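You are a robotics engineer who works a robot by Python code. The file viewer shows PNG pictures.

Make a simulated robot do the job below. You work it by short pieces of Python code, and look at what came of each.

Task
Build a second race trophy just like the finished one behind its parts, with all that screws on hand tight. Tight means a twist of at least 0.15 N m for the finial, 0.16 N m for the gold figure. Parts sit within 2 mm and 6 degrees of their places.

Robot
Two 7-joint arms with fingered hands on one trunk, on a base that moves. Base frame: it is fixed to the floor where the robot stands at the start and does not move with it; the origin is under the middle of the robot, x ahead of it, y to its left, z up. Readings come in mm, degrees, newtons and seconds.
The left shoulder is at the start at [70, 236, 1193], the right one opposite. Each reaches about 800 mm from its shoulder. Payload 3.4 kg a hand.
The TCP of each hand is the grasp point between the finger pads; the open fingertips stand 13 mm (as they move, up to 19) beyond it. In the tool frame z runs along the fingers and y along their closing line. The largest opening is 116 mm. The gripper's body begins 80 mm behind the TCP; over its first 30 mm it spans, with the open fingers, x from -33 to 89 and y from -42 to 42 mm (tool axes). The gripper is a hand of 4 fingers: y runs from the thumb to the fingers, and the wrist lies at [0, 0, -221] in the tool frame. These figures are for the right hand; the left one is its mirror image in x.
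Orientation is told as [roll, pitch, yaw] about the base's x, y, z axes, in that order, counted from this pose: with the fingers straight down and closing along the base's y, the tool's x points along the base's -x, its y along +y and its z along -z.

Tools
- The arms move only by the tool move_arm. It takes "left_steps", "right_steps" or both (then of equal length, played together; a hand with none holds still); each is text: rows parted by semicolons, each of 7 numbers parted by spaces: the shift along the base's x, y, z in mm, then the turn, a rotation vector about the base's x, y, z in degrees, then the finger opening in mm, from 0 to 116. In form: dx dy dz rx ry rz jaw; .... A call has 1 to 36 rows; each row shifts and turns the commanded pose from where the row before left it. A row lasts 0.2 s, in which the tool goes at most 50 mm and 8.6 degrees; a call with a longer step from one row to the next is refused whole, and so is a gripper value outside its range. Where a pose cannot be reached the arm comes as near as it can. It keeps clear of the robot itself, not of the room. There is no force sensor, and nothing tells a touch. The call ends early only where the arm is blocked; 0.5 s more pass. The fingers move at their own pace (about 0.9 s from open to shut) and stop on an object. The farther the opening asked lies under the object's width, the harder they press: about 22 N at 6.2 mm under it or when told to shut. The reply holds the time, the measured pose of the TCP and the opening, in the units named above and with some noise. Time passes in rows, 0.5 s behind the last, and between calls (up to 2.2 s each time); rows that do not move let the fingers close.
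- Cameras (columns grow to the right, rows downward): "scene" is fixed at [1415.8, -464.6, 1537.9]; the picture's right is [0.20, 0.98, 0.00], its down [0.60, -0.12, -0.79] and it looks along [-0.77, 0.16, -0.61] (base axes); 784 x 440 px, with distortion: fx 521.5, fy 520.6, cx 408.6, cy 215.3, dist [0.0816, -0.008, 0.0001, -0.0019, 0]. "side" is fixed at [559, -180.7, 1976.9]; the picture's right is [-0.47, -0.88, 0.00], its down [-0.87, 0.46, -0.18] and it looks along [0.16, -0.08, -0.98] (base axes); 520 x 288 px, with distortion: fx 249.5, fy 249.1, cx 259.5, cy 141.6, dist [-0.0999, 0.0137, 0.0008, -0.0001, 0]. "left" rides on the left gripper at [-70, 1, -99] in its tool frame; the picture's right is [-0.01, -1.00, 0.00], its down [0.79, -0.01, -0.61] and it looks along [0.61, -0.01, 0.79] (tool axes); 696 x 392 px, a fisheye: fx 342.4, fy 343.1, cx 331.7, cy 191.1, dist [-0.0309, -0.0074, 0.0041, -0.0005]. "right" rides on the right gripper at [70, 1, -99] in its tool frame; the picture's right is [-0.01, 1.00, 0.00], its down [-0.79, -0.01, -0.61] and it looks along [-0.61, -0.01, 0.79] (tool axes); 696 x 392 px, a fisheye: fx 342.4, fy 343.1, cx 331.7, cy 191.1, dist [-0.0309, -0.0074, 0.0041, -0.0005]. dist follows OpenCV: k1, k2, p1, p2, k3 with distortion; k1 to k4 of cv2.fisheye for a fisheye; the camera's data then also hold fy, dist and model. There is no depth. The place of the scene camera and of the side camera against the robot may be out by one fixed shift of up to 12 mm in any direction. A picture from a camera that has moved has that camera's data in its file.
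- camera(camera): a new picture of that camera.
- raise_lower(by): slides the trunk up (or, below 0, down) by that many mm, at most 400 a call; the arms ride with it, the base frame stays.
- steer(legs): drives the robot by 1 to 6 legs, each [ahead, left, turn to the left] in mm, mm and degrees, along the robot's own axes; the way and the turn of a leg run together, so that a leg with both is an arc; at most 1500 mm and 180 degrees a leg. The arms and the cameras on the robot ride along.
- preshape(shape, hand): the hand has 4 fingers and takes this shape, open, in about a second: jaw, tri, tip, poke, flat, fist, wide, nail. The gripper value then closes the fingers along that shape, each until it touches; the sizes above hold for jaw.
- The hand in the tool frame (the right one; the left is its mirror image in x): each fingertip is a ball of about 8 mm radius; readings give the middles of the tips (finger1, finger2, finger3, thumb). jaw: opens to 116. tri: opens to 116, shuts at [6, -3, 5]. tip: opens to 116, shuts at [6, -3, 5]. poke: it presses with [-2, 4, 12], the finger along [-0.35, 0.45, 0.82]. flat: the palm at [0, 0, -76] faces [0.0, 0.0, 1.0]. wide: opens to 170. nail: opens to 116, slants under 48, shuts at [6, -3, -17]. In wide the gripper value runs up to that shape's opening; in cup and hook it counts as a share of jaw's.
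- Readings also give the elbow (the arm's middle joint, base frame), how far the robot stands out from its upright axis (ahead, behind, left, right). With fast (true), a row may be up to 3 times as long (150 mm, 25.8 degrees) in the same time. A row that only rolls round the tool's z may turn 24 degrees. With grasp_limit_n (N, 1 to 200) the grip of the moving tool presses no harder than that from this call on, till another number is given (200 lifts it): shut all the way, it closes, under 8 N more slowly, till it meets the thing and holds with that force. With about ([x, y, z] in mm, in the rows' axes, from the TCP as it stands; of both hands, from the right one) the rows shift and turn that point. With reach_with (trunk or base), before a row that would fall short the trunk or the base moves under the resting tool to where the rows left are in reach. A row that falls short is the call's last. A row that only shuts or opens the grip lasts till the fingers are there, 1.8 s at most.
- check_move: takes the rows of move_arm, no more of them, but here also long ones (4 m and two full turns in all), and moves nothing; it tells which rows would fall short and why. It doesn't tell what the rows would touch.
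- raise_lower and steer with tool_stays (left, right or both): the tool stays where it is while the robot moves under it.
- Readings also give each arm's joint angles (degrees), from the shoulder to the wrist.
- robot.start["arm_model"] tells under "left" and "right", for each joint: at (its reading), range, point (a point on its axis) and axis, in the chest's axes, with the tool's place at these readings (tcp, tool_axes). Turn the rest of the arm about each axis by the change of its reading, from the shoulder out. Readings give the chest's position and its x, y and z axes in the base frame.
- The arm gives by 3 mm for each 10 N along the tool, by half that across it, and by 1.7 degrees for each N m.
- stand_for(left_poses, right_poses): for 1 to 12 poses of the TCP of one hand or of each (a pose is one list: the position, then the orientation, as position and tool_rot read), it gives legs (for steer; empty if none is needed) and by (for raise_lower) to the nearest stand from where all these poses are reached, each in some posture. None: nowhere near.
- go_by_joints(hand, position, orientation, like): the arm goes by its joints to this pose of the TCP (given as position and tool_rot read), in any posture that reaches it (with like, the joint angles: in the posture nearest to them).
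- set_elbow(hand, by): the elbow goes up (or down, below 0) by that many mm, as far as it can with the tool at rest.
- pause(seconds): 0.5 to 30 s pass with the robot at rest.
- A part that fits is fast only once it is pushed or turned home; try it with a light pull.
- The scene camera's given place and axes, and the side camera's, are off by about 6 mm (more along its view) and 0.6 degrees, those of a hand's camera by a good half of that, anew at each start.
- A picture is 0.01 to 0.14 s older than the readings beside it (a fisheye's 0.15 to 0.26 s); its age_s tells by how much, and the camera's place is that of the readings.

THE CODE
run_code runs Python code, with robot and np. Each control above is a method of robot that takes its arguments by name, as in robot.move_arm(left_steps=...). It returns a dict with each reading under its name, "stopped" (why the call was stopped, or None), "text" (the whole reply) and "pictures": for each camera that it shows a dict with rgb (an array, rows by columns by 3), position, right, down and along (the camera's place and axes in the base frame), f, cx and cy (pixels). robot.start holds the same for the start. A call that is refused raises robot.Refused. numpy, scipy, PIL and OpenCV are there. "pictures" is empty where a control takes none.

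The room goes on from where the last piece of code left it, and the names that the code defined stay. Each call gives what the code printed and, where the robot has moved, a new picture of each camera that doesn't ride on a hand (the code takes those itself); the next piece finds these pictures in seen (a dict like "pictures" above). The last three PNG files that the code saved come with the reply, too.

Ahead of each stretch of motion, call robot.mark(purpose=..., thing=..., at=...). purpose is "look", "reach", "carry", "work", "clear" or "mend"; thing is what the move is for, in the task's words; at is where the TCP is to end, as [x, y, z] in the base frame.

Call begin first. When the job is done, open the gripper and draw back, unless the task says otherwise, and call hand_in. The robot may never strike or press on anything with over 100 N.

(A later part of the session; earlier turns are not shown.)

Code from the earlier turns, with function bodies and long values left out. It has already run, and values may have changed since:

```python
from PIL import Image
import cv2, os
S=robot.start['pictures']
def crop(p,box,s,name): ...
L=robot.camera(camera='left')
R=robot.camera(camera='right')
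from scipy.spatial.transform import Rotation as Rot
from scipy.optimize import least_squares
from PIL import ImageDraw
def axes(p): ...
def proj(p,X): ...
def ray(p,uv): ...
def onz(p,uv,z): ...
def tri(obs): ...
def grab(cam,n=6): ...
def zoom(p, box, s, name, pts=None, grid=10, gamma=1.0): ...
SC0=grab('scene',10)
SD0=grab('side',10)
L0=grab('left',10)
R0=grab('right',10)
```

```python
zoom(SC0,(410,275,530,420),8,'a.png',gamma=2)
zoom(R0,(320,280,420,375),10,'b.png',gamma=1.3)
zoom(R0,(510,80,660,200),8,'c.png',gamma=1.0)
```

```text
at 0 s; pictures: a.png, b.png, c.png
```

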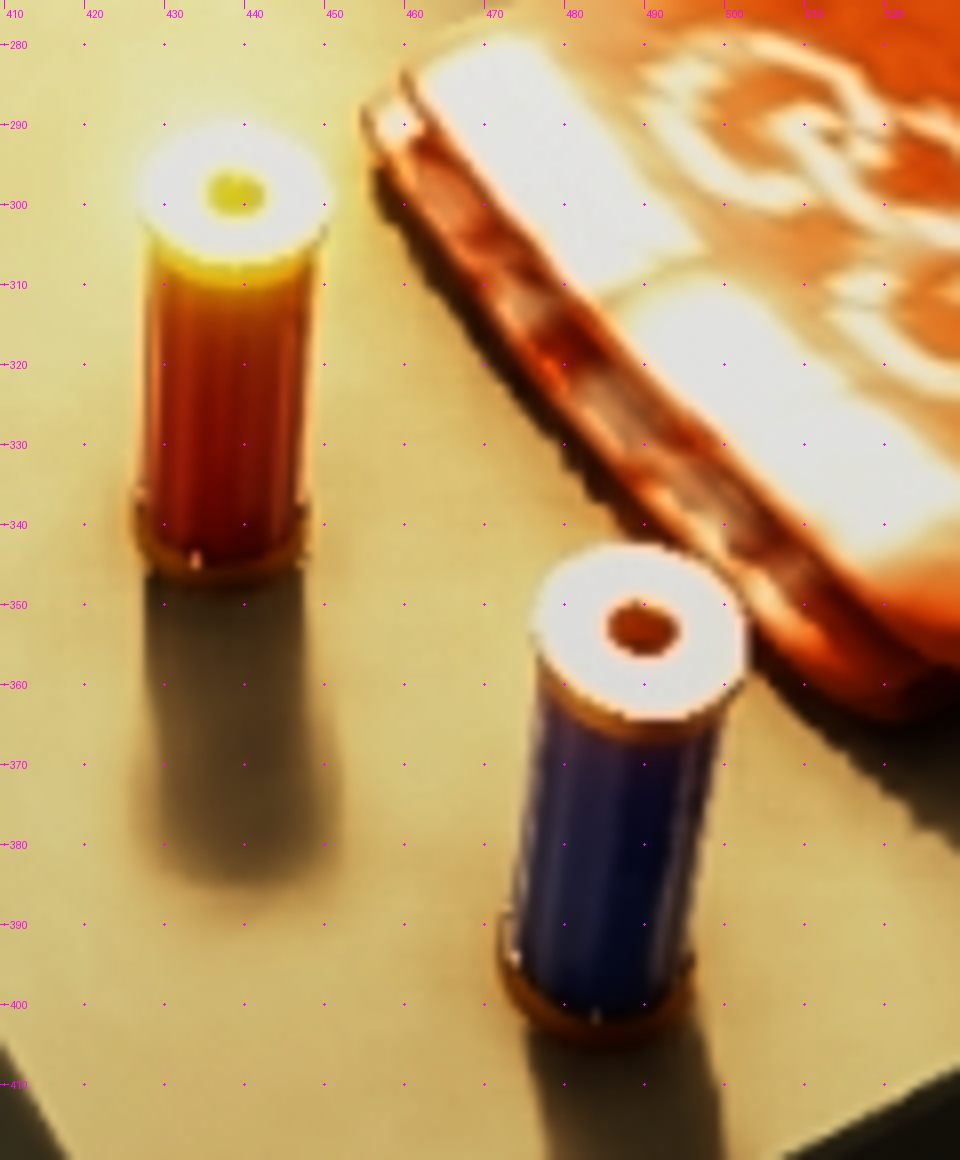

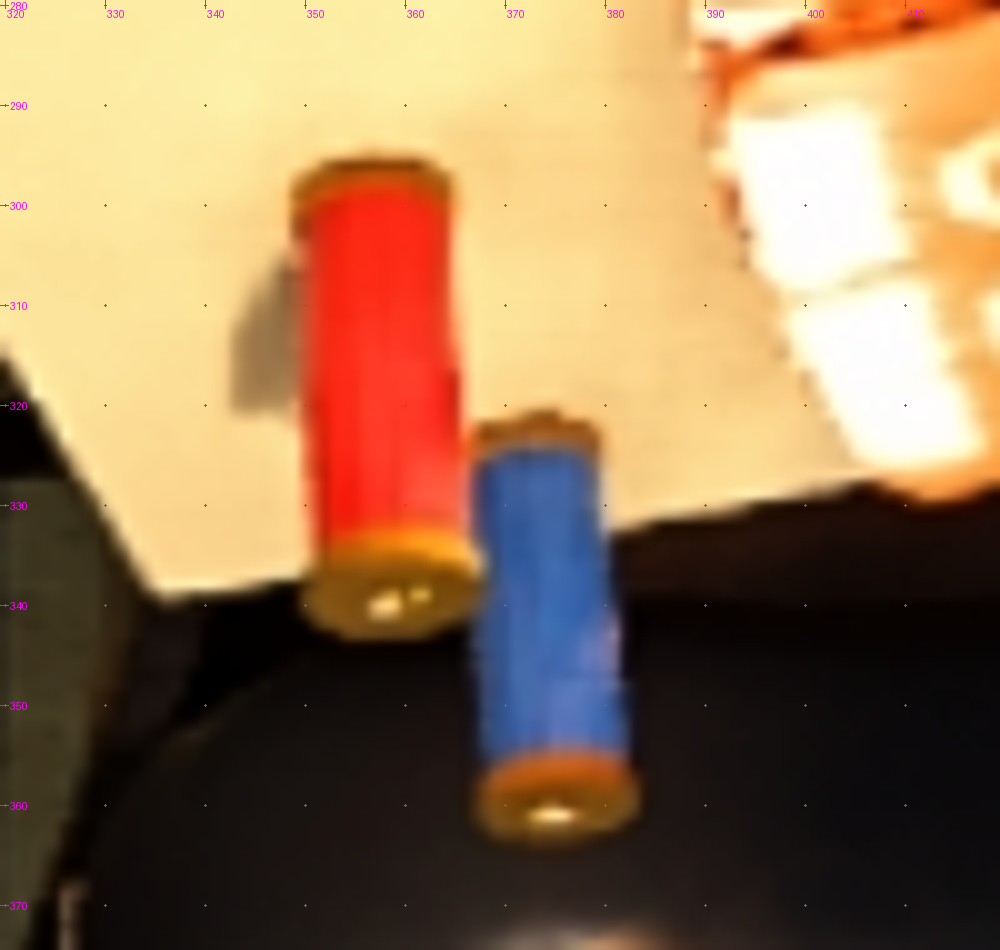

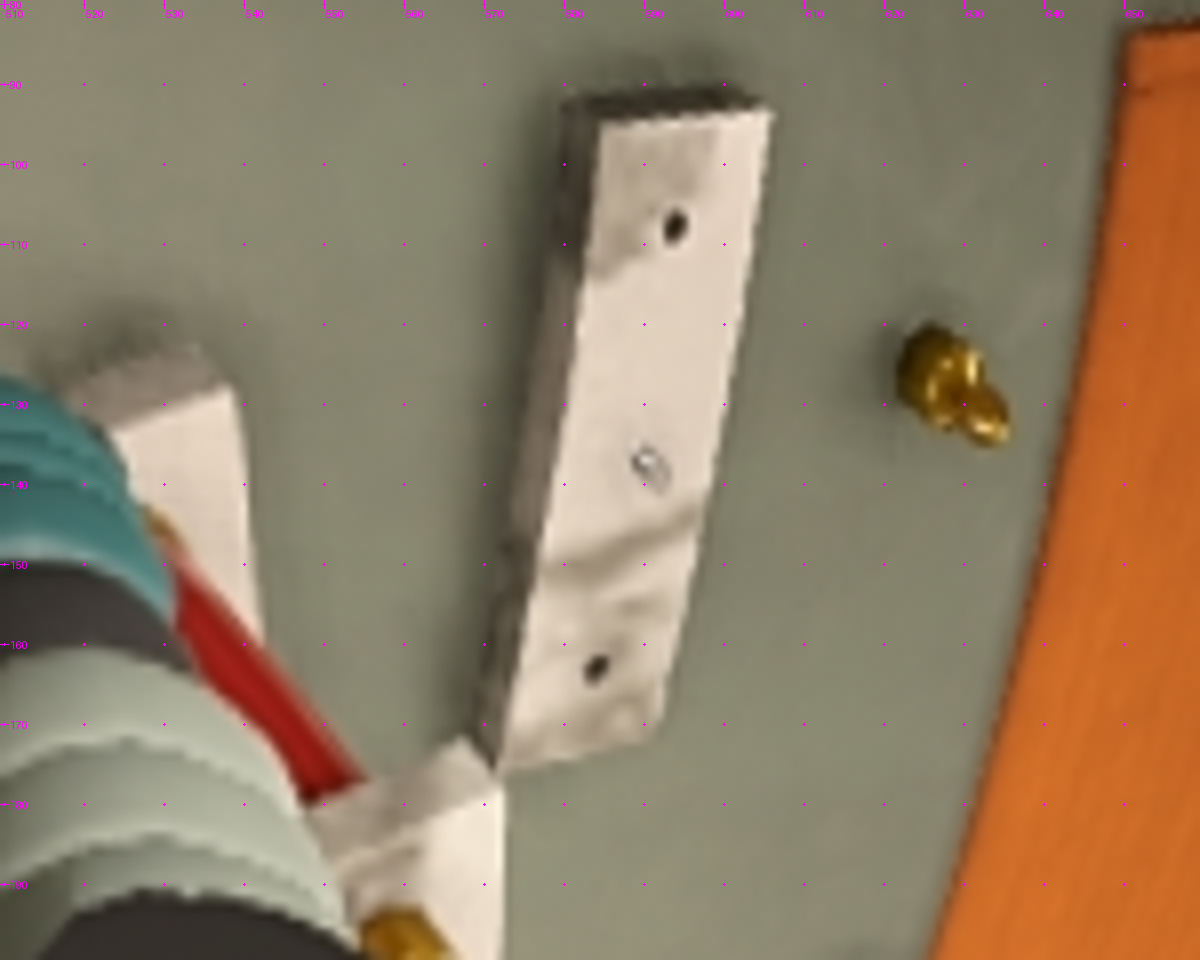

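```python
V={'sc':SC0,'sd':SD0,'L0':L0,'R0':R0}
O={
'B1':{'sc':(369.8,207.6),'R0':(326,167.3),'L0':(627.5,106),'sd':(299.7,177)},
'B2':{'sc':(438.3,186.5),'R0':(445,139.8),'L0':(534.5,124.3),'sd':(272,204)},
'B3':{'sc':(460.8,208.6),'R0':(450.3,192.5),'L0':(533.3,47.8),'sd':(257.2,188.3)},
'B4':{'sc':(388.7,232.3),'L0':(631.8,41.3),'sd':(284.7,161.5)},
'rAf':{'sc':(440,203.5),'R0':(428.8,178.3),'L0':(556.5,74.3)},
'rBf':{'sc':(394.6,218),'R0':(356.8,195.3),'L0':(618,67.5)},
'rAt':{'sc':(442.2,154.5),'R0':(449.8,237.5),'L0':(623.8,127.3)},
'rBt':{'sc':(393.5,168.3),'R0':(362.8,257.3),'L0':(683.3,114.3)},
'hF':{'sc':(564.8,183.2),'L0':(279.5,80),'R0':(584,162.8)},
'hN':{'L0':(306.5,167.4),'R0':(593.8,107.7),'sd':(225.5,247.3)},
'T1':{'sc':(580.5,187.5),'L0':(249,64.3),'R0':(592,170.5)},
'T2':{'sc':(561.7,192.3),'L0':(298.5,51.3)},
'T3':{'L0':(292,188.7),'R0':(606,93),'sd':(224.3,255.7)},
'T4':{'L0':(332.7,180.7),'R0':(584.5,94.8),'sd':(233.5,248)},
'red':{'sc':(438.9,298.7),'R0':(358.6,339.2),'sd':(250.7,109.7)},
'blue':{'sc':(489.9,353),'R0':(375.2,360.1),'sd':(230.1,92.6)},
'tab1':{'R0':(228,145),'L0':(659.5,125),'sd':(328.8,166.3)},
'tab2':{'R0':(335.5,339.8),'sd':(242.3,80)},
'hub':{'sc':(354.5,212.5),'R0':(300,226),'L0':(674,79.5)},
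'f1b':{'sc':(446.8,237.5),'R0':(408.3,234.5),'sd':(258.8,165)},
'f2b':{'sc':(588.8,156.5),'L0':(200.8,155.3),'R0':(632.2,131.3),'sd':(198,254.3)},
'clA':{'sc':(421.4,192.8),'R0':(411.7,158.4),'L0':(570.8,109.7),'sd':(278.7,193.3)},
'clB':{'R0':(364,169.5),'L0':(607.8,103.2),'sd':(289.8,182.7)},
}
def adj(p,d):
    q=dict(p); A=axes(p)  # d: shift in camera axes (mm), rotation in camera axes (deg)
    q['position']=p['position']+A.T@d[:3]
    A2=Rot.from_rotvec(np.radians(d[3:6])).as_matrix().T@A
    q['right'],q['down'],q['along']=A2; return q
CAMOF={'sc':'scene','sd':'side','L0':'left','R0':'right'}
SIG={'scene':[9,9,11,.5,.5,.5],'side':[9,9,11,.5,.5,.5],'left':[2,2,3,.25,.25,.25],'right':[2,2,3,.25,.25,.25]}
def bundle(O,V,extra=None,verbose=True):
    cams=list(SIG); names=list(O)
    X0=[tri([(V[v],np.array(uv)) for v,uv in O[n].items()])[0] for n in names]
    def un(x):
        D={c:x[6*i:6*i+6] for i,c in enumerate(cams)}; P={n:x[24+3*i:27+3*i] for i,n in enumerate(names)}
        return D,P,{v:adj(V[v],D[CAMOF[v]]) for v in V}
    def res(x):
        D,P,W=un(x); r=[D[c]/SIG[c] for c in cams]
        for v in V:
            ns=[n for n in names if v in O[n]]
            if ns: r.append(((proj(W[v],[P[n] for n in ns])-np.array([O[n][v] for n in ns]))/0.4).ravel())
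        if extra: r.append(extra(P,D))
        return np.concatenate(r)
    s=least_squares(res,np.concatenate([np.zeros(24)]+X0),loss='soft_l1',f_scale=2)
    D,P,W=un(s.x)
    if verbose:
        for c in cams: print(c,D[c])
        for n in names: print(n,P[n],{v:tuple((proj(W[v],P[n])[0]-uv).round(1).tolist()) for v,uv in O[n].items()})
    return D,P,W
def ex(P,D):
    r=[]
    for g in (['B1','B2','B3','B4','rAf','rBf'],['hF','hN','T1','T2','T3','T4'],['red','blue'],['tab1','tab2'],['rAt','rBt']):
        z=np.array([P[n][2] for n in g]); r+=list((z-z.mean())/0.3)
    r+=list((P['rAt']-P['rAf'])[:2]/0.3)+list((P['rBt']-P['rBf'])[:2]/0.3)
    return np.array(r)
D,P,W=bundle(O,V,ex)
n=np.linalg.norm
print(n(P['rAf']-P['rBf']),n(P['hF']-P['hN']),n(P['B1']-P['B2']),n(P['B2']-P['B3']),n(P['T1']-P['T2']),n(P['T1']-P['T3']))
```

```text
scene [ 4.82 13.26  6.68 -0.11  0.19 -0.04]
side [ 1.63 -1.53  5.88 -0.09 -0.24 -0.26]
left [ 0.86 -0.54 -3.35 -0.09  0.07  0.26]
right [ 0.76 -1.23 -2.16  0.04  0.08 -0.3 ]
B1 [ 518.41 -361.16  842.64] {'sc': (-0.2, -0.4), 'R0': (0.1, 0.2), 'L0': (-0.1, 0.0), 'sd': (0.0, -0.2)}
B2 [ 470.68 -195.45  842.78] {'sc': (0.2, -0.2), 'R0': (-0.1, -0.1), 'L0': (-0.1, -0.1), 'sd': (0.1, -0.2)}
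B3 [ 562.48 -168.59  842.81] {'sc': (0.1, 0.0), 'R0': (0.1, -0.4), 'L0': (0.1, -0.1), 'sd': (-0.0, -0.3)}
B4 [ 609.61 -334.21  842.58] {'sc': (0.4, -0.3), 'L0': (0.5, -0.1), 'sd': (0.1, 0.1)}
rAf [ 536.8  -209.07  842.79] {'sc': (-0.2, 0.4), 'R0': (-0.1, 0.1), 'L0': (-0.3, 0.5)}
rBf [ 567.22 -315.35  842.88] {'sc': (-0.2, 0.2), 'R0': (0.2, -0.5), 'L0': (-0.1, 0.2)}
rAt [ 536.66 -209.12  967.28] {'sc': (-0.0, 0.4), 'R0': (0.5, 0.2), 'L0': (0.3, -0.0)}
rBt [ 567.03 -315.29  967.49] {'sc': (0.0, -0.0), 'R0': (-0.2, -0.1), 'L0': (0.2, -0.5)}
hF [504.7   98.41 833.33] {'sc': (-0.1, 0.3), 'L0': (-0.0, 0.0), 'R0': (0.1, 0.0)}
hN [397.39  74.18 833.33] {'L0': (-0.0, -0.0), 'R0': (-0.1, -0.1), 'sd': (-0.1, -0.1)}
T1 [522.96 128.96 833.07] {'sc': (0.1, -1.0), 'L0': (-0.1, 0.3), 'R0': (-0.8, 1.1)}
T2 [534.92  77.89 833.23] {'sc': (0.2, -0.4), 'L0': (0.1, -0.0)}
T3 [366.72  93.45 833.48] {'L0': (-0.3, -0.2), 'R0': (-0.4, -0.4), 'sd': (0.3, -0.1)}
T4 [378.51  43.51 833.33] {'L0': (0.0, -0.1), 'R0': (0.1, -0.1), 'sd': (0.1, -0.1)}
red [ 876.36 -299.79  918.43] {'sc': (-0.1, 0.1), 'R0': (0.0, -0.0), 'sd': (-0.0, 0.2)}
blue [ 989.53 -254.62  918.35] {'sc': (0.0, 0.0), 'R0': (-0.0, 0.4), 'sd': (0.1, 0.4)}
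tab1 [ 493.42 -507.34  818.72] {'R0': (-0.2, 0.5), 'L0': (-0.4, 0.1), 'sd': (0.1, 0.7)}
tab2 [1065.29 -344.55  818.8 ] {'R0': (-0.0, -0.3), 'sd': (-0.2, -0.2)}
hub [ 588.86 -399.27  887.61] {'sc': (0.2, -0.2), 'R0': (-0.1, -0.1), 'L0': (0.1, -0.2)}
f1b [ 651.22 -224.01  843.87] {'sc': (-0.2, 0.1), 'R0': (0.3, -0.0), 'sd': (0.3, -0.3)}
f2b [423.26 195.52 844.85] {'sc': (-0.2, 0.3), 'L0': (0.2, -0.1), 'R0': (0.5, 0.2), 'sd': (-0.4, 0.8)}
clA [ 498.55 -241.79  849.29] {'sc': (0.0, 0.4), 'R0': (-0.0, 0.1), 'L0': (-0.0, 0.3), 'sd': (-0.2, -0.1)}
clB [ 517.4  -307.91  848.97] {'R0': (0.0, -0.1), 'L0': (0.1, 0.0), 'sd': (-0.2, -0.2)}
110.5437710992909 110.00881695200815 172.4456818057414 95.64428098849581 52.44894972268515 160.22959358061416
at 0 s; pictures: none, as the robot has not moved
```

```python
U=(P['B3']-P['B2']+P['B4']-P['B1']); Vv=(P['B2']-P['B1']+P['B3']-P['B4'])
print(np.degrees(np.arctan2(U[1],U[0])),np.degrees(np.arctan2(Vv[1],Vv[0]))-90)
for z in (200,300,400): print('robot base',z,[onz(W['sd'],q,z)[:2] for q in [(250,248),(275,233),(290,238),(312,280),(238,262)]])
print('leg foot',onz(W['R0'],(318,37),0),onz(W['R0'],(297,40),0))
# name plate
for a,b in [((378,255),(334,256.5)),((353.3,267),(294.5,263.5))]:
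    print('plate top',tri([(W['sc'],np.array(a)),(W['R0'],np.array(b))]))
print('fig rim',onz(W['sd'],(294.3,154.8),888),onz(W['sd'],(308.5,160.8),888))
print('stud',tri([(W['L0'],np.array((293.3,130))),(W['R0'],np.array((591.8,139)))]),(P['hF']+P['hN'])/2)
for nm,(a,b) in {'ring':((476,352),(503.2,354)),'hole':((485.3,353),(494.4,353))}.items():
    print(nm,n(onz(W['sc'],a,918.4)-onz(W['sc'],b,918.4)))
print('bar hole',n(onz(W['L0'],(275.8,80),833.3)-onz(W['L0'],(283.3,80),833.3)))
# model
for nm,q,z in [('c1',(468.7,186.5),842.8),('c2',(524.5,223.7),842.8),('c3',(555.3,207.5),842.8),('t1',(485.3,139),957),('t2',(541,171),957),('t3',(559.7,162),957)]:
    print(nm,onz(W['sc'],q,z))
print('model hub',tri([(W['sc'],np.array((525.6,119.6))),(W['sd'],np.array((227.5,211.5)))]))
zoom(L0,(340,0,520,210),6,'a.png',gamma=1.3)
print(robot.check_move(right_steps="360 -20 -280 0 0 -74 30")['text'])
```

```text
16.3854986459445 15.974628924500948
robot base 200 [array([225.41,  70.35]), array([ 235.44, -127.41]), array([ 157.89, -202.62]), array([-159.43, -202.75]), array([179.85, 185.43])]
robot base 300 [array([244.32,  56.03]), array([ 253.79, -130.57]), array([ 180.62, -201.53]), array([-118.79, -201.66]), array([201.34, 164.62])]
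robot base 400 [array([263.24,  41.7 ]), array([ 272.14, -133.73]), array([ 203.35, -200.44]), array([ -78.15, -200.56]), array([222.83, 143.8 ])]
leg foot [ 502.6  -403.25    0.  ] [ 512.24 -479.92    0.  ]
plate top (array([ 688.8 , -358.22,  855.98]), [array([ 5.5, -0.7]), array([-5. , -0.5])])
plate top (array([ 710.78, -418.76,  854.76]), [array([-0.2,  0. ]), array([0.2, 0. ])])
fig rim [ 614.85 -379.31  888.  ] [ 562.82 -421.78  888.  ]
stud (array([451.08,  85.8 , 842.26]), [array([ 0., -0.]), array([ 0., -0.])]) [451.04  86.3  833.33]
ring 37.803464153203336
hole 12.749770152932484
bar hole 7.736836145238431
c1 [ 485.1  -127.88  842.8 ]
c2 [638.48 -53.65 842.8 ]
c3 [598.61  31.85 842.8 ]
t1 [474.93 -96.26 957.  ]
t2 [618.5 -28.4 957. ]
t3 [594.74  21.45 957.  ]
model hub (array([ 534.83,  -37.29, 1027.78]), [array([0.5, 0. ]), array([ 0.9, -0.1])])
right hand would fall short: row 1 (row 1: joint 1, 2 at its end (1 is at the shoulder); short by 124.0 mm and 20.0 degrees; no clear posture reaches the last pose from here; it does with the base 100.0 mm ahead and 0.0 to the left and the trunk moved by -150.0; with reach_with the robot looks for a place from which the rows are in reach)
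right fingertips at the last pose, as now bent (base frame): [[741.0, -337.0, 862.0], [752.0, -373.0, 862.0], [625.0, -410.0, 862.0], [614.0, -373.0, 862.0]]
at 0 s; pictures: scene, side, a.png
```

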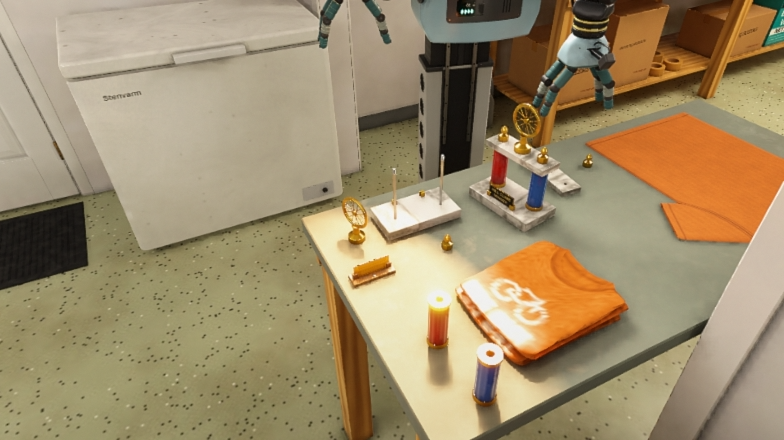

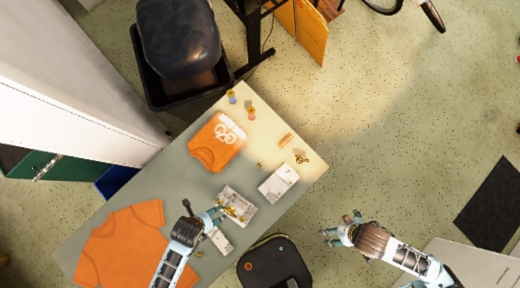

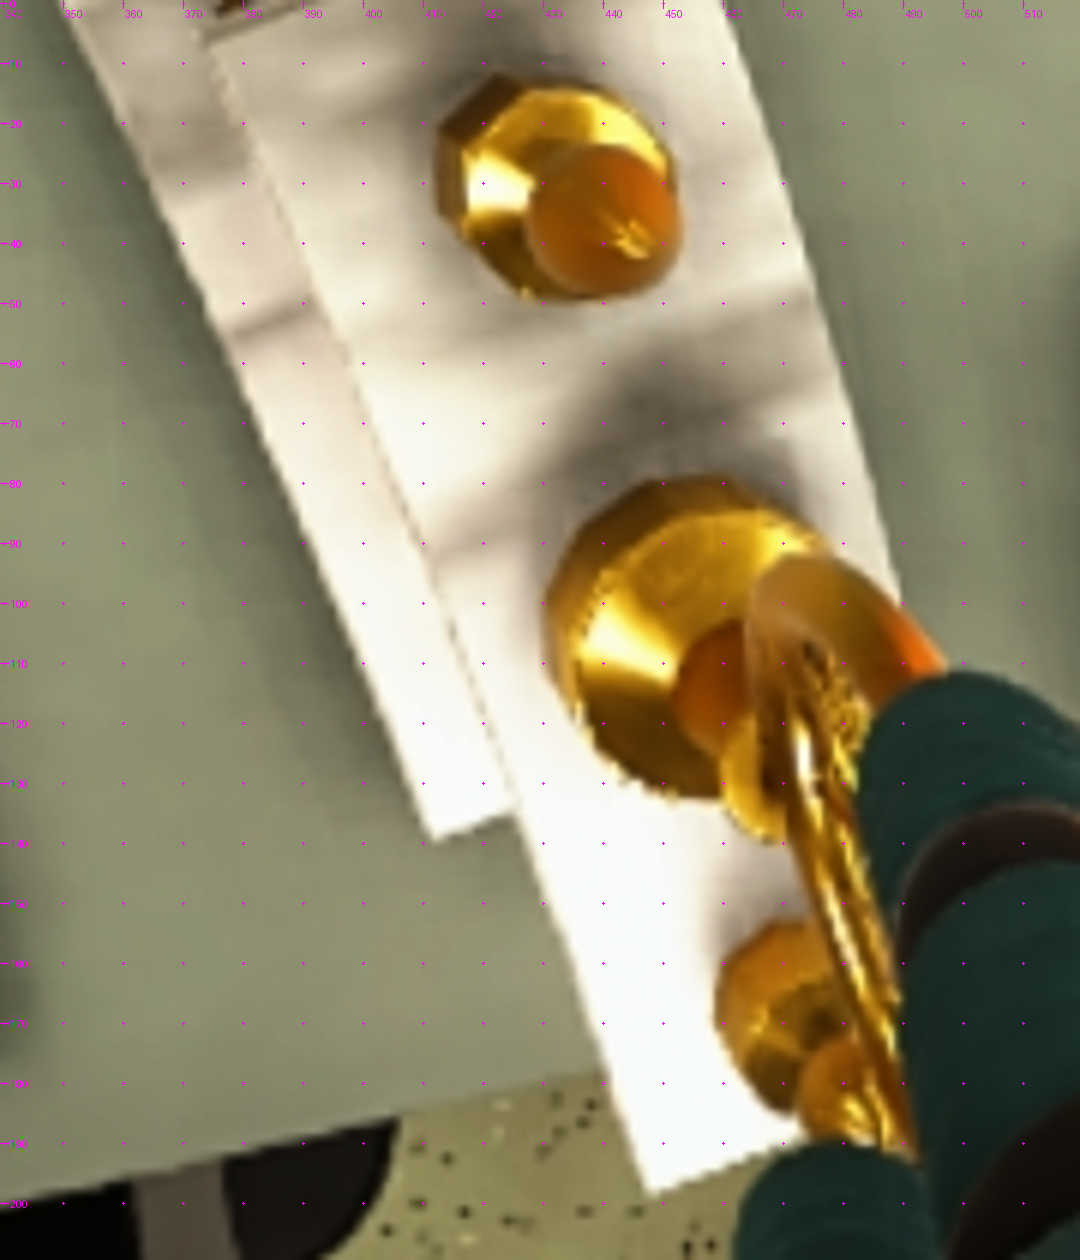

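```python
AM=robot.start['arm_model']
R_DOWN=np.diag([-1.,1,-1])
def rpy2R(rpy): return Rot.from_euler('xyz',rpy,degrees=True).as_matrix()@R_DOWN
def R2rpy(R): return Rot.from_matrix(R@R_DOWN.T).as_euler('xyz',degrees=True)
def rv(v): return Rot.from_rotvec(np.radians(v)).as_matrix()
def Rz(a): return rv([0,0,a])
def Ry(a): return rv([0,a,0])
def fk(h,q,allp=False):
    m=AM[h]; R=np.eye(3); t=np.zeros(3); pts=[]; axs=[]
    for i in range(7):
        a=np.array(m['axis'][i]); a=a/n(a); p=np.array(m['point'][i])
        pts.append(R@p+t); axs.append(R@a)
        Ri=rv(a*(q[i]-m['at'][i])); t=R@(p-Ri@p)+t; R=R@Ri
    X=R@np.array(m['tcp'])+t; Rt=R@np.array(m['tool_axes']).T
    return (X,Rt,np.array(pts),np.array(axs)) if allp else (X,Rt)
def ik(h,X,R,q0,it=60):
    rg=np.array(AM[h]['range']); q=np.array(q0,float); mid=rg.mean(1); hw=(rg[:,1]-rg[:,0])/2
    for k in range(it):
        x,r,pts,axs=fk(h,q,True)
        e=np.r_[(X-x),200*Rot.from_matrix(R@r.T).as_rotvec()]
        if n(e)<0.2 and k>3: break
        J=np.vstack([np.cross(axs,x-pts).T,200*axs.T])
        w=1/(1+20*((q-mid)/hw)**10)
        Jw=J*w; Ji=(Jw.T)@np.linalg.inv(J@Jw.T+30*np.eye(6))
        dq=Ji@e; g=-0.1*((q-mid)/hw)**5; dq+= (np.eye(7)-Ji@J)@g
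        dq=np.degrees(dq); dq*=min(1,15/(abs(dq).max()+1e-9))
        q=np.clip(q+dq,rg[:,0]+1,rg[:,1]-1)
    return q,n(e)
TH=16.1; eu=Rz(TH)[:,0]; ev=Rz(TH)[:,1]; ez=np.array([0,0,1.])
def T(u,v,z): return eu*u+ev*v+ez*z
def toT(X): return np.array([X@eu,X@ev,X[2]])
def sim(h,stand,poses,q0):
    c=T(stand[0],stand[1],stand[2]); A=Rz(stand[3]); q=np.array(q0,float); out=[]; prev=None
    for nm,X,R in poses:
        if prev is not None:
            d=Rot.from_matrix(R@prev[1].T).as_rotvec()
            for s in np.linspace(0,1,8)[1:-1]:
                q,e=ik(h,A.T@(prev[0]+(X-prev[0])*s-c),A.T@Rot.from_rotvec(d*s).as_matrix()@prev[1],q,15)
        q,e=ik(h,A.T@(X-c),A.T@R,q); prev=(X,R)
        el=A@fk(h,q,True)[2][3]+c
        print(f'{nm:10s} e={e:5.1f}',q.round(0),'elbow',toT(el).round(0))
def tilt(yaw,th): # fingers point toward azimuth yaw, th degrees from straight down, camera on top (right hand)
    return Rz(yaw)@Ry(-th)@Rz(-180)@R_DOWN
for k in ['rAf','rBf','red','blue','hub','f1b','f2b','hF','hN','clA','clB']: print(k,toT(P[k]))
st=(110,-280,1193,16)
th=70
poses=[('start',T(st[0],st[1],0)+Rz(16)@np.array([324,-354,1145]),rpy2R([0,0,16])),
('plate',T(563,-560,858),rpy2R([0,0,-74])),('plate in',T(412,-405,868),rpy2R([0,0,-74])),
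('mid',T(560,-500,1050),tilt(16+30,35)),
('red',T(759,-531,890),tilt(16,th)),('red up',T(700,-531,1050),tilt(16,th)),('overA',T(458,-350,1050),tilt(16+35,th)),('onA',T(458,-350,912),tilt(16+35,th)),
('up',T(458,-350,1050),tilt(16+35,th)),('blue',T(880,-519,890),tilt(16,th)),('overB',T(458,-460,1050),tilt(16+20,th)),('onB',T(458,-460,912),tilt(16+20,th))]
sim('right',st,poses,AM['right']['at'])
```

```text
rAf [ 457.77 -349.73  842.79]
rBf [ 457.52 -460.28  842.88]
red [ 758.85 -531.06  918.43]
blue [ 880.11 -519.04  918.35]
hub [ 455.04 -546.91  887.61]
f1b [ 563.55 -395.82  843.87]
f2b [460.88  70.48 844.85]
hF [512.19 -45.41 833.33]
hN [402.37 -38.93 833.33]
clA [ 411.94 -370.56  849.29]
clB [ 411.72 -439.32  848.97]
start      e=  0.1 [ 21. 114.   3. 122. 123. -98. -60.] elbow [ 163. -763. 1310.]
plate      e=  0.2 [-59. 139.  26. 103. 110. -46.  40.] elbow [ 373. -684. 1283.]
plate in   e=  6.2 [-65. 146.  44. 134.  83. -52.  95.] elbow [ 401. -652. 1276.]
mid        e=  0.0 [-20. 107.  24. 134.  89. -49. 116.] elbow [ 232. -773. 1271.]
red        e=322.1 [-65. 129.  54. 111.  -6. -66. 171.] elbow [ 356. -713. 1259.]
red up     e= 84.9 [-65. 114.  57. 125.  10. -54. 171.] elbow [ 304. -755. 1236.]
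overA      e=346.3 [-65.  31.  22. 143.  28. -39.  89.] elbow [ -18. -666. 1073.]
onA        e=  1.9 [-38.  38. -24. 143.  -8. -24. 111.] elbow [  61. -673. 1001.]
up         e=341.3 [-65.  65.  -1. 143. -16. -37. 133.] elbow [  84. -762. 1119.]
blue       e=  0.0 [ 40.  10. -19.  51.  -4. -20. 115.] elbow [ 371. -552. 1003.]
overB      e=268.9 [-65.  -8.   1. 143.  40. -45.  48.] elbow [ -56. -477. 1053.]
onB        e= 32.3 [-58.  -3.   5. 143.  54. -31.  34.] elbow [ -40. -502. 1024.]
at 0 s; pictures: none, as the robot has not moved
```

```python
def plane(p,uv,z=None):
    r=ray(p,uv); return p['position'][:2],r[:2]/n(r[:2])
def inter(a,b):
    t=np.linalg.solve(np.array([a[1],-b[1]]).T,b[0]-a[0]); return a[0]+a[1]*t[0]
print('trunk column front',inter(plane(W['sc'],(424.5,150)),plane(W['L0'],(387,280))),inter(plane(W['sc'],(483,150)),plane(W['L0'],(308,280))))
def poseR(st,th=35,yA=30,yB=30):
    return [('start',T(st[0],st[1],0)+Rz(st[3])@np.array([324,-354,1145+st[2]-1193]),rpy2R([0,0,st[3]])),
('plate',T(563,-560,858),rpy2R([0,0,-74])),('plate up',T(500,-470,1000),rpy2R([0,0,-74])),('plate in',T(412,-405,868),rpy2R([0,0,-74])),('plate up',T(412,-405,1000),rpy2R([0,0,-74])),
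('red up',T(700,-531,980),tilt(16,th)),('red',T(759,-531,895),tilt(16,th)),('red up',T(700,-500,1050),tilt(16,th)),('overA',T(458,-350,1050),tilt(16+yA,th)),('onA',T(458,-350,918),tilt(16+yA,th)),
('up',T(458,-350,1020),tilt(16+yA,th)),('blue',T(880,-519,895),tilt(16,th)),('overB',T(458,-460,1050),tilt(16+yB,th)),('onB',T(458,-460,918),tilt(16+yB,th)),
('up',T(458,-460,1020),tilt(16+yB,th)),('fin',T(563,-396,835),rpy2R([0,0,-74])),('finB',T(458,-460,970),rpy2R([0,0,-74])),('fig',T(455,-547,912),rpy2R([0,0,-74])),('figin',T(458,-405,1050),rpy2R([0,0,-74]))]
def emu(h,st,poses):
    c=T(st[0],st[1],st[2]); A=Rz(st[3]); c0=np.array([0,0,1193.4])
    X=np.array(robot.start[h+'_position']); R=rpy2R(robot.start[h+'_tool_rot']); rows=[]
    for nm,Xp,Rp in poses:
        X2=A.T@(Xp-c)+c0; R2=A.T@Rp
        rows.append(' '.join(f'{a:.1f}' for a in list(X2-X)+list(np.degrees(Rot.from_matrix(R2@R.T).as_rotvec()))+[60])); X,R=X2,R2
    return rows
for st in [(150,-280,1193,16),(150,-280,1300,16)]:
    print(st); ps=poseR(st,yA=50,yB=50); sim('right',st,ps,AM['right']['at'])
    rows=emu('right',st,ps)
    try: print(robot.check_move(right_steps=';'.join(rows[:14]))['text'])
    except robot.Refused as e: print(e)
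```

```text
trunk column front [-72.81 -98.66] [-42.81  99.35]
(150, -280, 1193, 16)
start      e=  0.1 [ 21. 114.   3. 122. 123. -98. -60.] elbow [ 203. -763. 1310.]
plate      e=  0.1 [-54. 135.  22. 113. 103. -45.  47.] elbow [ 394. -701. 1291.]
plate up   e=  0.0 [-39. 130.  42. 132. 111. -68.  64.] elbow [ 351. -714. 1328.]
plate in   e=  8.7 [-65. 146.  43. 141.  77. -53. 104.] elbow [ 440. -652. 1276.]
plate up   e= 22.0 [-45. 136.  58. 143. 110. -66.  89.] elbow [ 379. -686. 1335.]
red up     e=  0.3 [-53. 126.  40. 115.  66. -47. 161.] elbow [ 371. -724. 1283.]
red        e= 20.7 [-65. 142.  36.  95.  63. -32. 167.] elbow [ 431. -670. 1269.]
red up     e=  0.2 [-47. 130.  47. 115.  78. -54. 157.] elbow [ 369. -712. 1310.]
overA      e=133.3 [-23. 120.  42. 143.  90. -42. 135.] elbow [ 295. -741. 1328.]
onA        e= 93.6 [-63. 130.  37. 143.  31. -44. 165.] elbow [ 394. -715. 1260.]
up         e=146.9 [-33. 118.  42. 143.  76. -44. 140.] elbow [ 314. -748. 1303.]
blue       e=189.2 [-65. 146.  37.  63. 100. -26. 135.] elbow [ 440. -654. 1274.]
overB      e=111.5 [-27.  62.  42. 143.  90. -82.  94.] elbow [ 186. -766. 1086.]
onB        e= 87.9 [-37.  36.  14. 143.  53. -80.  70.] elbow [ 107. -681. 1004.]
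up         e=122.9 [-31.  55.  36. 143.  81. -83.  89.] elbow [ 163. -749. 1059.]
fin        e=  0.0 [ 56.  38. -76. 107.  63. -90.  65.] elbow [ 413. -661. 1069.]
finB       e=  0.2 [ 88.  64. -88. 141.  89. -91.  77.] elbow [ 361. -749. 1189.]
fig        e=  0.2 [ 76.  84. -90. 141.  78. -82.  57.] elbow [ 270. -784. 1180.]
figin      e=  0.0 [111.  50. -93. 135. 109. -89.  85.] elbow [ 402. -705. 1265.]
right hand would fall short: row 5, 6, 9, 10, 11, 12, 13, 14 (row 5: joint 2, 4 at its end (1 is at the shoulder); short by 100.0 mm and 0.0 degrees; the last pose is in reach with the trunk moved by 100.0 mm; with reach_with the robot looks for a place from which the rows are in reach)
right fingertips at the last pose, as now bent (base frame): [[370.0, -206.0, 927.0], [350.0, -230.0, 905.0], [249.0, -145.0, 905.0], [269.0, -122.0, 927.0]]
(150, -280, 1300, 16)
start      e=  0.1 [ 21. 114.   3. 122. 123. -98. -60.] elbow [ 203. -763. 1417.]
plate      e= 72.9 [-65. 146.  19. 102.  99. -29.  52.] elbow [ 438. -661. 1375.]
plate up   e=  0.1 [-53. 137.  34. 130.  94. -52.  72.] elbow [ 400. -689. 1409.]
plate in   e=144.6 [-65. 146.  34. 132.  56. -45. 117.] elbow [ 440. -655. 1379.]
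plate up   e=  2.8 [-62. 145.  46. 143.  83. -56. 101.] elbow [ 433. -654. 1396.]
red up     e= 59.2 [-65. 131.  40. 109.  47. -40. 171.] elbow [ 400. -710. 1363.]
red        e=224.2 [-65. 141.  42.  93.  42. -35. 171.] elbow [ 428. -674. 1376.]
red up     e=  0.7 [-62. 132.  44. 114.  58. -47. 170.] elbow [ 400. -705. 1376.]
overA      e=120.6 [-56. 125.  39. 143.  41. -44. 158.] elbow [ 372. -728. 1378.]
onA        e=166.7 [-65. 140.  35. 143.   6. -50. 171.] elbow [ 426. -677. 1373.]
up         e= 87.6 [-64. 130.  37. 143.  29. -44. 166.] elbow [ 397. -712. 1364.]
blue       e=300.8 [-65. 146.  31.  63.  80. -15. 159.] elbow [ 440. -656. 1378.]
overB      e=142.8 [ 22. 114. -46. 143.  68. -27. 105.] elbow [ 201. -773. 1392.]
onB        e=  0.1 [ 12.  84. -63. 138.  29. -31. 114.] elbow [ 240. -784. 1251.]
up         e=105.4 [ 25. 103. -57. 143.  54. -32. 108.] elbow [ 214. -787. 1342.]
fin        e=  0.0 [ 42.  32. -73.  93.  50. -81.  58.] elbow [ 387. -636. 1122.]
finB       e=  0.1 [ 55.  62. -79. 136.  64. -88.  73.] elbow [ 346. -742. 1217.]
fig        e=  0.0 [ 48.  77. -83. 131.  60. -71.  58.] elbow [ 285. -775. 1244.]
figin      e=  0.1 [ 80.  50. -87. 137.  82. -91.  87.] elbow [ 411. -706. 1268.]
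right hand would fall short: row 2, 4, 5, 6, 7, 8, 9, 10, 11, 12, 13, 14 (row 2: joint 1, 2 at its end (1 is at the shoulder); short by 22.0 mm and 5.0 degrees; another posture of the arm reaches the last pose; with reach_with the robot looks for a place from which the rows are in reach)
right fingertips at the last pose, as now bent (base frame): [[370.0, -206.0, 820.0], [350.0, -230.0, 798.0], [249.0, -145.0, 798.0], [269.0, -122.0, 820.0]]
at 0 s; pictures: scene, side
```

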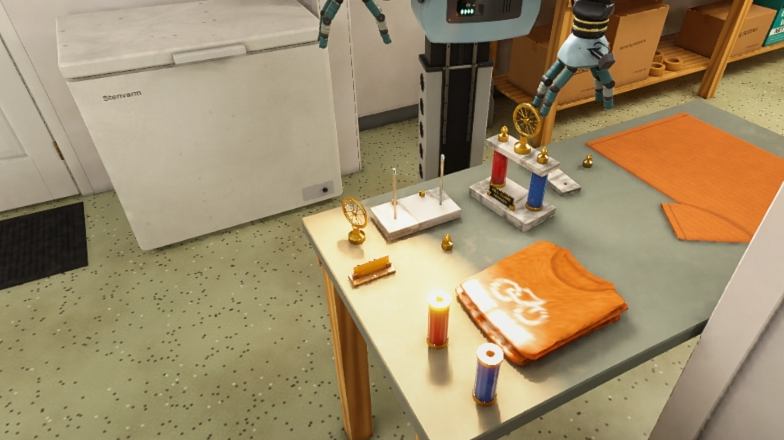

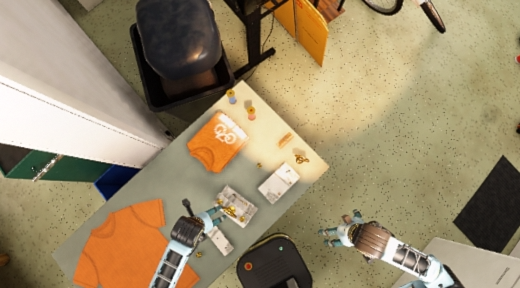

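```python
qg=[56,38,-76,107,63,-90,65]
for st in [(150,-280,1193,16),(150,-280,1260,16),(140,-250,1230,16)]:
    print(st); ps=poseR(st,yA=80,yB=90)[1:]; sim('right',st,ps,qg)
def poseL(st,y=-74):
    return [('start',T(st[0],st[1],0)+Rz(st[3])@np.array([545,46,1145+st[2]-1193]),rpy2R([0,0,st[3]])),
    ('bar',T(457,-42,830),rpy2R([0,0,13])),('bar up',T(457,-42,1120),rpy2R([0,0,13])),('over',T(458,-405,1100),rpy2R([0,0,y])),('on',T(458,-405,955),rpy2R([0,0,y])),('over',T(458,-300,1120),rpy2R([0,0,y])),
    ('fin',T(461,70,835),rpy2R([0,0,0])),('finA',T(458,-350,970),rpy2R([0,0,0]))]
sim('left',(150,-280,1230,16),poseL((150,-280,1230,16)),AM['left']['at'])
```

```text
(150, -280, 1193, 16)
plate      e=  0.0 [ 54.  66. -70. 113.  72. -84.  45.] elbow [ 332. -754. 1122.]
plate up   e=  0.0 [ 91.  62. -85. 132.  94. -94.  70.] elbow [ 368. -744. 1199.]
plate in   e=  0.2 [  75.   50. -102.  141.   66.  -83.   94.] elbow [ 406. -706. 1138.]
plate up   e= 19.1 [108.  51. -98. 143. 101. -84.  94.] elbow [ 404. -708. 1249.]
red up     e=  0.1 [ 80.  64. -85. 115.  56. -68. 147.] elbow [ 360. -748. 1172.]
red        e=  0.0 [ 50.  48. -59.  95.  42. -66. 134.] elbow [ 380. -703. 1078.]
red up     e=  0.0 [ 56.  49. -43. 115.  49. -94. 137.] elbow [ 391. -707. 1103.]
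overA      e= 20.9 [ 60.  64. -51. 143.  95. -72.  88.] elbow [ 345. -752. 1142.]
onA        e=  0.2 [ 41.  66. -64. 142.  69. -58.  80.] elbow [ 314. -754. 1100.]
up         e= 26.9 [ 57.  66. -55. 143.  89. -68.  86.] elbow [ 336. -756. 1136.]
blue       e=  0.0 [ 65.  23. -60.  49.  47. -56. 114.] elbow [ 460. -599. 1097.]
overB      e=  0.1 [ 49.  94. -41. 140. 123. -68.  43.] elbow [ 231. -789. 1210.]
onB        e=  0.1 [ 35.  90. -56. 136. 103. -52.  35.] elbow [ 244. -788. 1182.]
up         e=  0.2 [ 46.  94. -45. 140. 119. -64.  40.] elbow [ 230. -789. 1209.]
fin        e=  0.0 [ 60.  39. -80. 107.  65. -87.  67.] elbow [ 419. -664. 1082.]
finB       e=  0.2 [ 88.  64. -89. 141.  89. -90.  77.] elbow [ 361. -749. 1191.]
fig        e=  0.2 [ 76.  84. -90. 141.  78. -82.  57.] elbow [ 270. -784. 1180.]
figin      e=  0.0 [111.  50. -93. 135. 109. -89.  85.] elbow [ 402. -705. 1265.]
(150, -280, 1260, 16)
plate      e=  0.0 [ 47.  62. -72. 106.  66. -76.  44.] elbow [ 334. -743. 1163.]
plate up   e=  0.0 [ 72.  62. -79. 132.  80. -92.  69.] elbow [ 364. -743. 1218.]
plate in   e=  0.0 [ 58.  49. -99. 133.  52. -82.  89.] elbow [ 384. -702. 1150.]
plate up   e= 17.0 [  91.   50. -101.  143.   82.  -84.   96.] elbow [ 413. -708. 1258.]
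red up     e=  0.1 [ 61.  61. -74. 112.  45. -64. 147.] elbow [ 355. -742. 1192.]
red        e=  0.0 [ 37.  41. -49.  88.  32. -61. 129.] elbow [ 366. -678. 1097.]
red up     e=  0.0 [ 37.  41. -33. 115.  35. -92. 131.] elbow [ 366. -684. 1104.]
overA      e= 23.8 [ 38.  63. -46. 143.  79. -70.  82.] elbow [ 321. -749. 1161.]
onA        e=  0.0 [ 25.  61. -60. 135.  59. -54.  73.] elbow [ 294. -743. 1129.]
up         e= 14.8 [ 38.  65. -53. 143.  74. -65.  81.] elbow [ 315. -752. 1163.]
blue       e=  0.0 [ 59.  15. -51.  35.  39. -48. 108.] elbow [ 458. -564. 1139.]
overB      e=  0.2 [ 27.  95. -35. 140. 114. -57.  38.] elbow [ 234. -789. 1278.]
onB        e=  0.0 [ 15.  82. -47. 130.  93. -48.  33.] elbow [ 251. -782. 1208.]
up         e=  0.1 [ 23.  93. -38. 139. 109. -54.  37.] elbow [ 239. -789. 1266.]
fin        e=  0.0 [ 45.  34. -73.  99.  53. -86.  60.] elbow [ 394. -646. 1096.]
finB       e=  0.1 [ 66.  63. -82. 139.  73. -89.  75.] elbow [ 354. -746. 1205.]
fig        e=  0.1 [ 58.  80. -87. 136.  66. -75.  58.] elbow [ 280. -780. 1224.]
figin      e=  0.1 [ 91.  50. -89. 137.  92. -91.  87.] elbow [ 414. -706. 1265.]
(140, -250, 1230, 16)
plate      e=  0.0 [ 50.  66. -69. 106.  70. -78.  39.] elbow [ 316. -724. 1151.]
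plate up   e=  0.0 [ 77.  67. -78. 131.  86. -93.  63.] elbow [ 336. -726. 1206.]
plate in   e=  0.1 [ 62.  57. -97. 138.  57. -82.  84.] elbow [ 358. -699. 1148.]
plate up   e= 26.8 [ 97.  59. -99. 143.  90. -85.  87.] elbow [ 369. -706. 1246.]
red up     e=  0.1 [ 73.  66. -83. 111.  53. -61. 143.] elbow [ 339. -723. 1194.]
red        e=  0.0 [ 50.  49. -62.  88.  43. -57. 131.] elbow [ 366. -675. 1113.]
red up     e=  0.0 [ 49.  52. -41. 113.  48. -87. 133.] elbow [ 358. -689. 1127.]
overA      e= 15.7 [ 42.  71. -41. 143.  92. -69.  77.] elbow [ 295. -737. 1166.]
onA        e=  0.1 [ 27.  69. -56. 137.  70. -54.  68.] elbow [ 275. -732. 1132.]
up         e= 13.2 [ 40.  72. -47. 143.  87. -64.  75.] elbow [ 288. -739. 1165.]
blue       e=  0.0 [ 63.  18. -52.  34.  45. -49. 103.] elbow [ 454. -546. 1126.]
overB      e=  0.1 [ 32. 101. -35. 136. 125. -61.  30.] elbow [ 208. -756. 1272.]
onB        e=  0.0 [ 21.  89. -49. 129. 105. -49.  25.] elbow [ 233. -758. 1214.]
up         e=  0.1 [ 33.  98. -42. 136. 120. -58.  29.] elbow [ 213. -758. 1261.]
fin        e=  0.0 [ 49.  40. -72. 103.  58. -87.  58.] elbow [ 383. -640. 1088.]
finB       e=  0.1 [ 71.  70. -80. 139.  80. -90.  69.] elbow [ 322. -732. 1198.]
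fig        e=  0.1 [ 63.  86. -84. 135.  74. -76.  51.] elbow [ 248. -756. 1213.]
figin      e=  0.1 [ 96.  57. -87. 137.  98. -93.  80.] elbow [ 378. -698. 1252.]
start      e=  0.2 [114.   7. -99.  52. -67. 100. -44.] elbow [ 470.  -40. 1339.]
bar        e=  0.0 [  72.   69. -110.  130. -120.   67.  -25.] elbow [ 332.  203. 1182.]
bar up     e=  0.1 [118.  75. -93. 137. -67. 101. -29.] elbow [ 306.  214. 1275.]
over       e=  0.0 [114.  -6. -93.  91. -66.  84. -84.] elbow [ 463. -101. 1339.]
on         e=  0.0 [  94.   -8. -102.   93.  -87.   77.  -80.] elbow [ 484. -108. 1241.]
over       e=  0.0 [117.  16. -92. 112. -63.  85. -85.] elbow [ 458.    5. 1354.]
fin        e=  0.0 [  72.   88. -108.  125. -113.   62.  -63.] elbow [ 251.  230. 1210.]
finA       e=  0.0 [ 88.   5. -95. 106. -94.  86.  -4.] elbow [ 492.  -48. 1216.]
at 0 s; pictures: none, as the robot has not moved
```

```python
from scipy.spatial.transform import Slerp
CMD={h:[np.array(robot.start[h+'_position'],float),rpy2R([0,0,0]),116.] for h in ('left','right')}
LAST={'r':robot.start}
def pose(h,r=None):
    r=r or LAST['r']; return np.array(r[h+'_position'],float),rpy2R(r[h+'_tool_rot'])
def rep(r,hs=('left','right')):
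    LAST['r']=r
    print('t',r.get('clock'),'stopped',r['stopped'])
    for h in hs:
        X,R=pose(h,r)
        print(h,'T',toT(X),'rot',r[h+'_tool_rot'],'open',r[h+'_opening'],'q',r[h+'_joint angles'],'| meas-cmd',toT(X-CMD[h][0]),np.degrees(Rot.from_matrix(R@CMD[h][1].T).as_rotvec()))
def sync(h):
    X,R=pose(h); CMD[h][0]=X; CMD[h][1]=R
def plan(h,wps,v=45,w=8.0,blend=25,ease=True,N=None):
    # wps: list of (X,R or None,jaw or None); returns list of poses, one per row
    Xs=[CMD[h][0]];Rs=[CMD[h][1]];Js=[CMD[h][2]]
    for X,R,j in wps:
        Xs.append(np.array(X,float) if X is not None else Xs[-1]); Rs.append(R if R is not None else Rs[-1]); Js.append(j if j is not None else Js[-1])
    t=[0]
    for i in range(1,len(Xs)):
        t.append(t[-1]+max(n(Xs[i]-Xs[i-1])/v,np.degrees(Rot.from_matrix(Rs[i]@Rs[i-1].T).magnitude())/w,1e-3))
    t=np.array(t); Xs=np.array(Xs); sl=Slerp(t,Rot.from_matrix(np.array(Rs)))
    Tt=t[-1]
    if N is None: N=max(1,int(np.ceil(Tt+(1.0 if ease and Tt>1.5 else 0)-1e-6)))
    if ease and N>=3:
        wts=np.ones(N); wts[0]=wts[-1]=0.5
    else: wts=np.ones(N)
    ts=np.cumsum(wts)/wts.sum()*Tt; ts[-1]=Tt
    f=lambda s:np.array([np.interp(s,t,Xs[:,k]) for k in range(3)])
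    out=[]
    for s in ts:
        b=min(blend/v,s,Tt-s)
        X=np.mean([f(s+b*k) for k in np.linspace(-1,1,7)],0)
        out.append((X,sl(min(s,Tt)).as_matrix(),float(np.interp(s,t,Js))))
    return out
def torows(h,ps):
    X,R,_=CMD[h]; rows=[]
    for X2,R2,j in ps:
        rows.append(' '.join(f'{a:.3f}' for a in list(X2-X)+list(np.degrees(Rot.from_matrix(R2@R.T).as_rotvec()))+[j])); X,R=X2,R2
    return ';'.join(rows)
def play(check=False,quiet=False,**kw):
    hs=[h for h in ('left','right') if h in kw]; ps={h:list(kw.pop(h)) for h in hs}
    N=max(len(p) for p in ps.values())
    for h in hs: ps[h]+= [ps[h][-1]]*(N-len(ps[h]))
    a={h+'_steps':torows(h,ps[h]) for h in hs}
    if check:
        print(N,'rows:',robot.check_move(**a)['text']); return
    r=robot.move_arm(**a,**kw)
    for h in hs: CMD[h]=[ps[h][-1][0],ps[h][-1][1],ps[h][-1][2]]
    if not quiet or r['stopped']: rep(r,hs)
    LAST['r']=r
    return r
ps=plan('left',[(np.array([545,65,1115]),None,None),(np.array([400,225,1140]),None,90)])
play(check=True,left=ps)
robot.mark(purpose='reach',thing='top bar (left hand up, clear of the finished trophy)',at=[400,225,1140])
r=play(left=ps)
print(r['text'])
tgt=T(100,-270,0); print(tgt)
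```

```text
8 rows: every row is in reach
left fingertips at the last pose, as now bent (base frame): [[417.0, 293.0, 1136.0], [379.0, 293.0, 1136.0], [380.0, 161.0, 1136.0], [418.0, 161.0, 1136.0]]
t 3.0 stopped None
left T [ 443.88  106.27 1142.1 ] rot [0.1, 0.1, 0.0] open 89.7 q [110.3, 58.8, -81.6, 113.1, -69.3, 109.1, -31.3] | meas-cmd [-2.83  1.02  2.1 ] [ 0.1  0.1 -0. ]
clock: 3.0
left_position: [397.0, 225.2, 1142.1]
left_tool_rot: [0.1, 0.1, 0.0]
left_opening: 89.7
left_shape: jaw
left_fingertips: [[-19.4, 52.8, 4.4], [18.6, 53.1, 4.8], [19.4, -52.8, 5.1], [-19.1, -53.2, 4.6]]
left_joint angles: [110.3, 58.8, -81.6, 113.1, -69.3, 109.1, -31.3]
left_elbow: [223.5, 455.0, 1255.5]
right_position: [324.5, -353.9, 1146.1]
right_tool_rot: [0.2, 0.0, 0.2]
right_opening: 116.0
right_shape: jaw
right_fingertips: [[18.8, 66.2, 4.9], [-19.1, 66.4, 5.2], [-19.3, -66.1, 5.5], [19.5, -66.4, 6.0]]
right_joint angles: [19.4, 105.1, 9.0, 122.6, 118.6, -105.3, -55.0]
right_elbow: [71.9, -498.2, 1276.9]
left joints allow a turn about the tool's z of: [140.0, -210.0]
trunk travel left (down, up): [-700.0, 240.0]
robot x, y, heading: [-1.6, 4.1, -0.0]
stands out: [493.0, 263.0, 522.0, 572.0]
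chest position: [1.8, -0.5, 1195.8]
chest axes: [[1.0, 0.0, -0.0018], [0.0, 1.0, 0.0004], [0.0018, -0.0004, 1.0]]
[ 170.95 -231.68    0.  ]
at 3 s; pictures: scene, side
```

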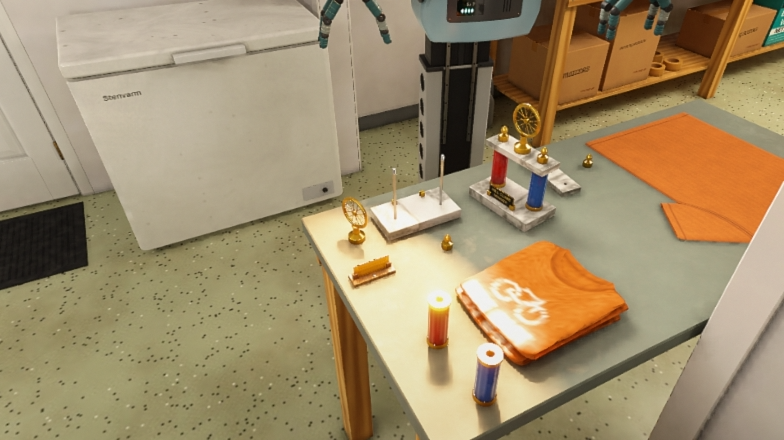

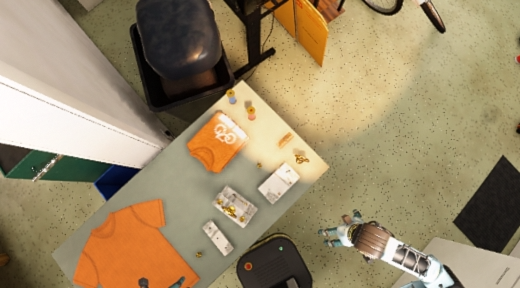

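```python
LOG=[]
def shot(h,name):
    p=grab(h,4); p['tcp']=pose(h); p['tips']=LAST['r'][h+'_fingertips']; p['q']=LAST['r'][h+'_joint angles']; V[name]=p; CAMOF[name]=h
    X,R=p['tcp']; print(name,'cam in tool',R.T@(p['position']-X),'axes',(axes(p)@R).round(4).tolist())
    return p
L1=shot('left','L1'); R1=shot('right','R1')
al=Rz(-TH/2)@tgt/0.9967
robot.mark(purpose='reach',thing='name plate (drive to the working stand)',at=list(T(424,-624,1146)))
r=robot.steer(legs=[[al[0],al[1],TH]]); LAST['r']=r
print(r['text'])
sync('left');sync('right')
L2=shot('left','L2'); R2=shot('right','R2')
def mark_pts(p,s=2,name='a.png',D_=None):
    h=CAMOF[[k for k in V if V[k] is p][0]]
    q=adj(p,D[h]); return zoom(p,(0,0,p['rgb'].shape[1],p['rgb'].shape[0]),s,name,pts=proj(q,list(P.values())),grid=50)
mark_pts(L2,2,'a.png');mark_pts(R2,2,'b.png');mark_pts(L1,2,'c.png')
```

```text
L1 cam in tool [-70.43   3.37 -99.82] axes [[-0.0097, -1.0, 0.0003], [0.7946, -0.0078, -0.6071], [0.6071, -0.0056, 0.7946]]
R1 cam in tool [ 71.     1.9  -99.79] axes [[-0.0098, 0.9999, 0.0028], [-0.7966, -0.0061, -0.6045], [-0.6045, -0.0082, 0.7966]]
clock: 4.9
left_position: [492.2, 99.2, 1142.6]
left_tool_rot: [0.2, 0.2, 16.1]
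left_opening: 89.7
left_shape: jaw
left_fingertips: [[-19.4, 52.8, 4.4], [18.6, 53.1, 4.8], [19.4, -52.8, 5.1], [-19.1, -53.2, 4.6]]
left_joint angles: [110.3, 59.2, -81.4, 113.4, -69.2, 109.1, -31.4]
left_elbow: [259.0, 269.2, 1256.0]
right_position: [582.4, -479.0, 1145.7]
right_tool_rot: [0.2, 0.2, 16.1]
right_opening: 116.0
right_shape: jaw
right_fingertips: [[18.8, 66.2, 4.9], [-19.1, 66.4, 5.2], [-19.3, -66.1, 5.5], [19.5, -66.4, 6.0]]
right_joint angles: [19.5, 105.3, 9.2, 122.9, 119.0, -105.2, -54.6]
right_elbow: [374.9, -685.5, 1275.6]
trunk travel left (down, up): [-701.0, 239.0]
robot x, y, heading: [171.3, -228.2, 15.8]
stands out: [494.0, 263.0, 519.0, 576.0]
chest position: [177.3, -229.5, 1195.5]
chest axes: [[0.9612, 0.2759, -0.0042], [-0.2759, 0.9612, 0.0035], [0.005, -0.0022, 1.0]]
L2 cam in tool [-69.87  -0.15 -98.45] axes [[-0.0083, -1.0, -0.0019], [0.794, -0.0055, -0.6079], [0.6078, -0.0066, 0.794]]
R2 cam in tool [ 70.29   0.34 -98.35] axes [[-0.0078, 1.0, 0.0005], [-0.7948, -0.0059, -0.6069], [-0.6069, -0.0051, 0.7948]]
at 5 s; pictures: scene, side, a.png, b.png, c.png
```

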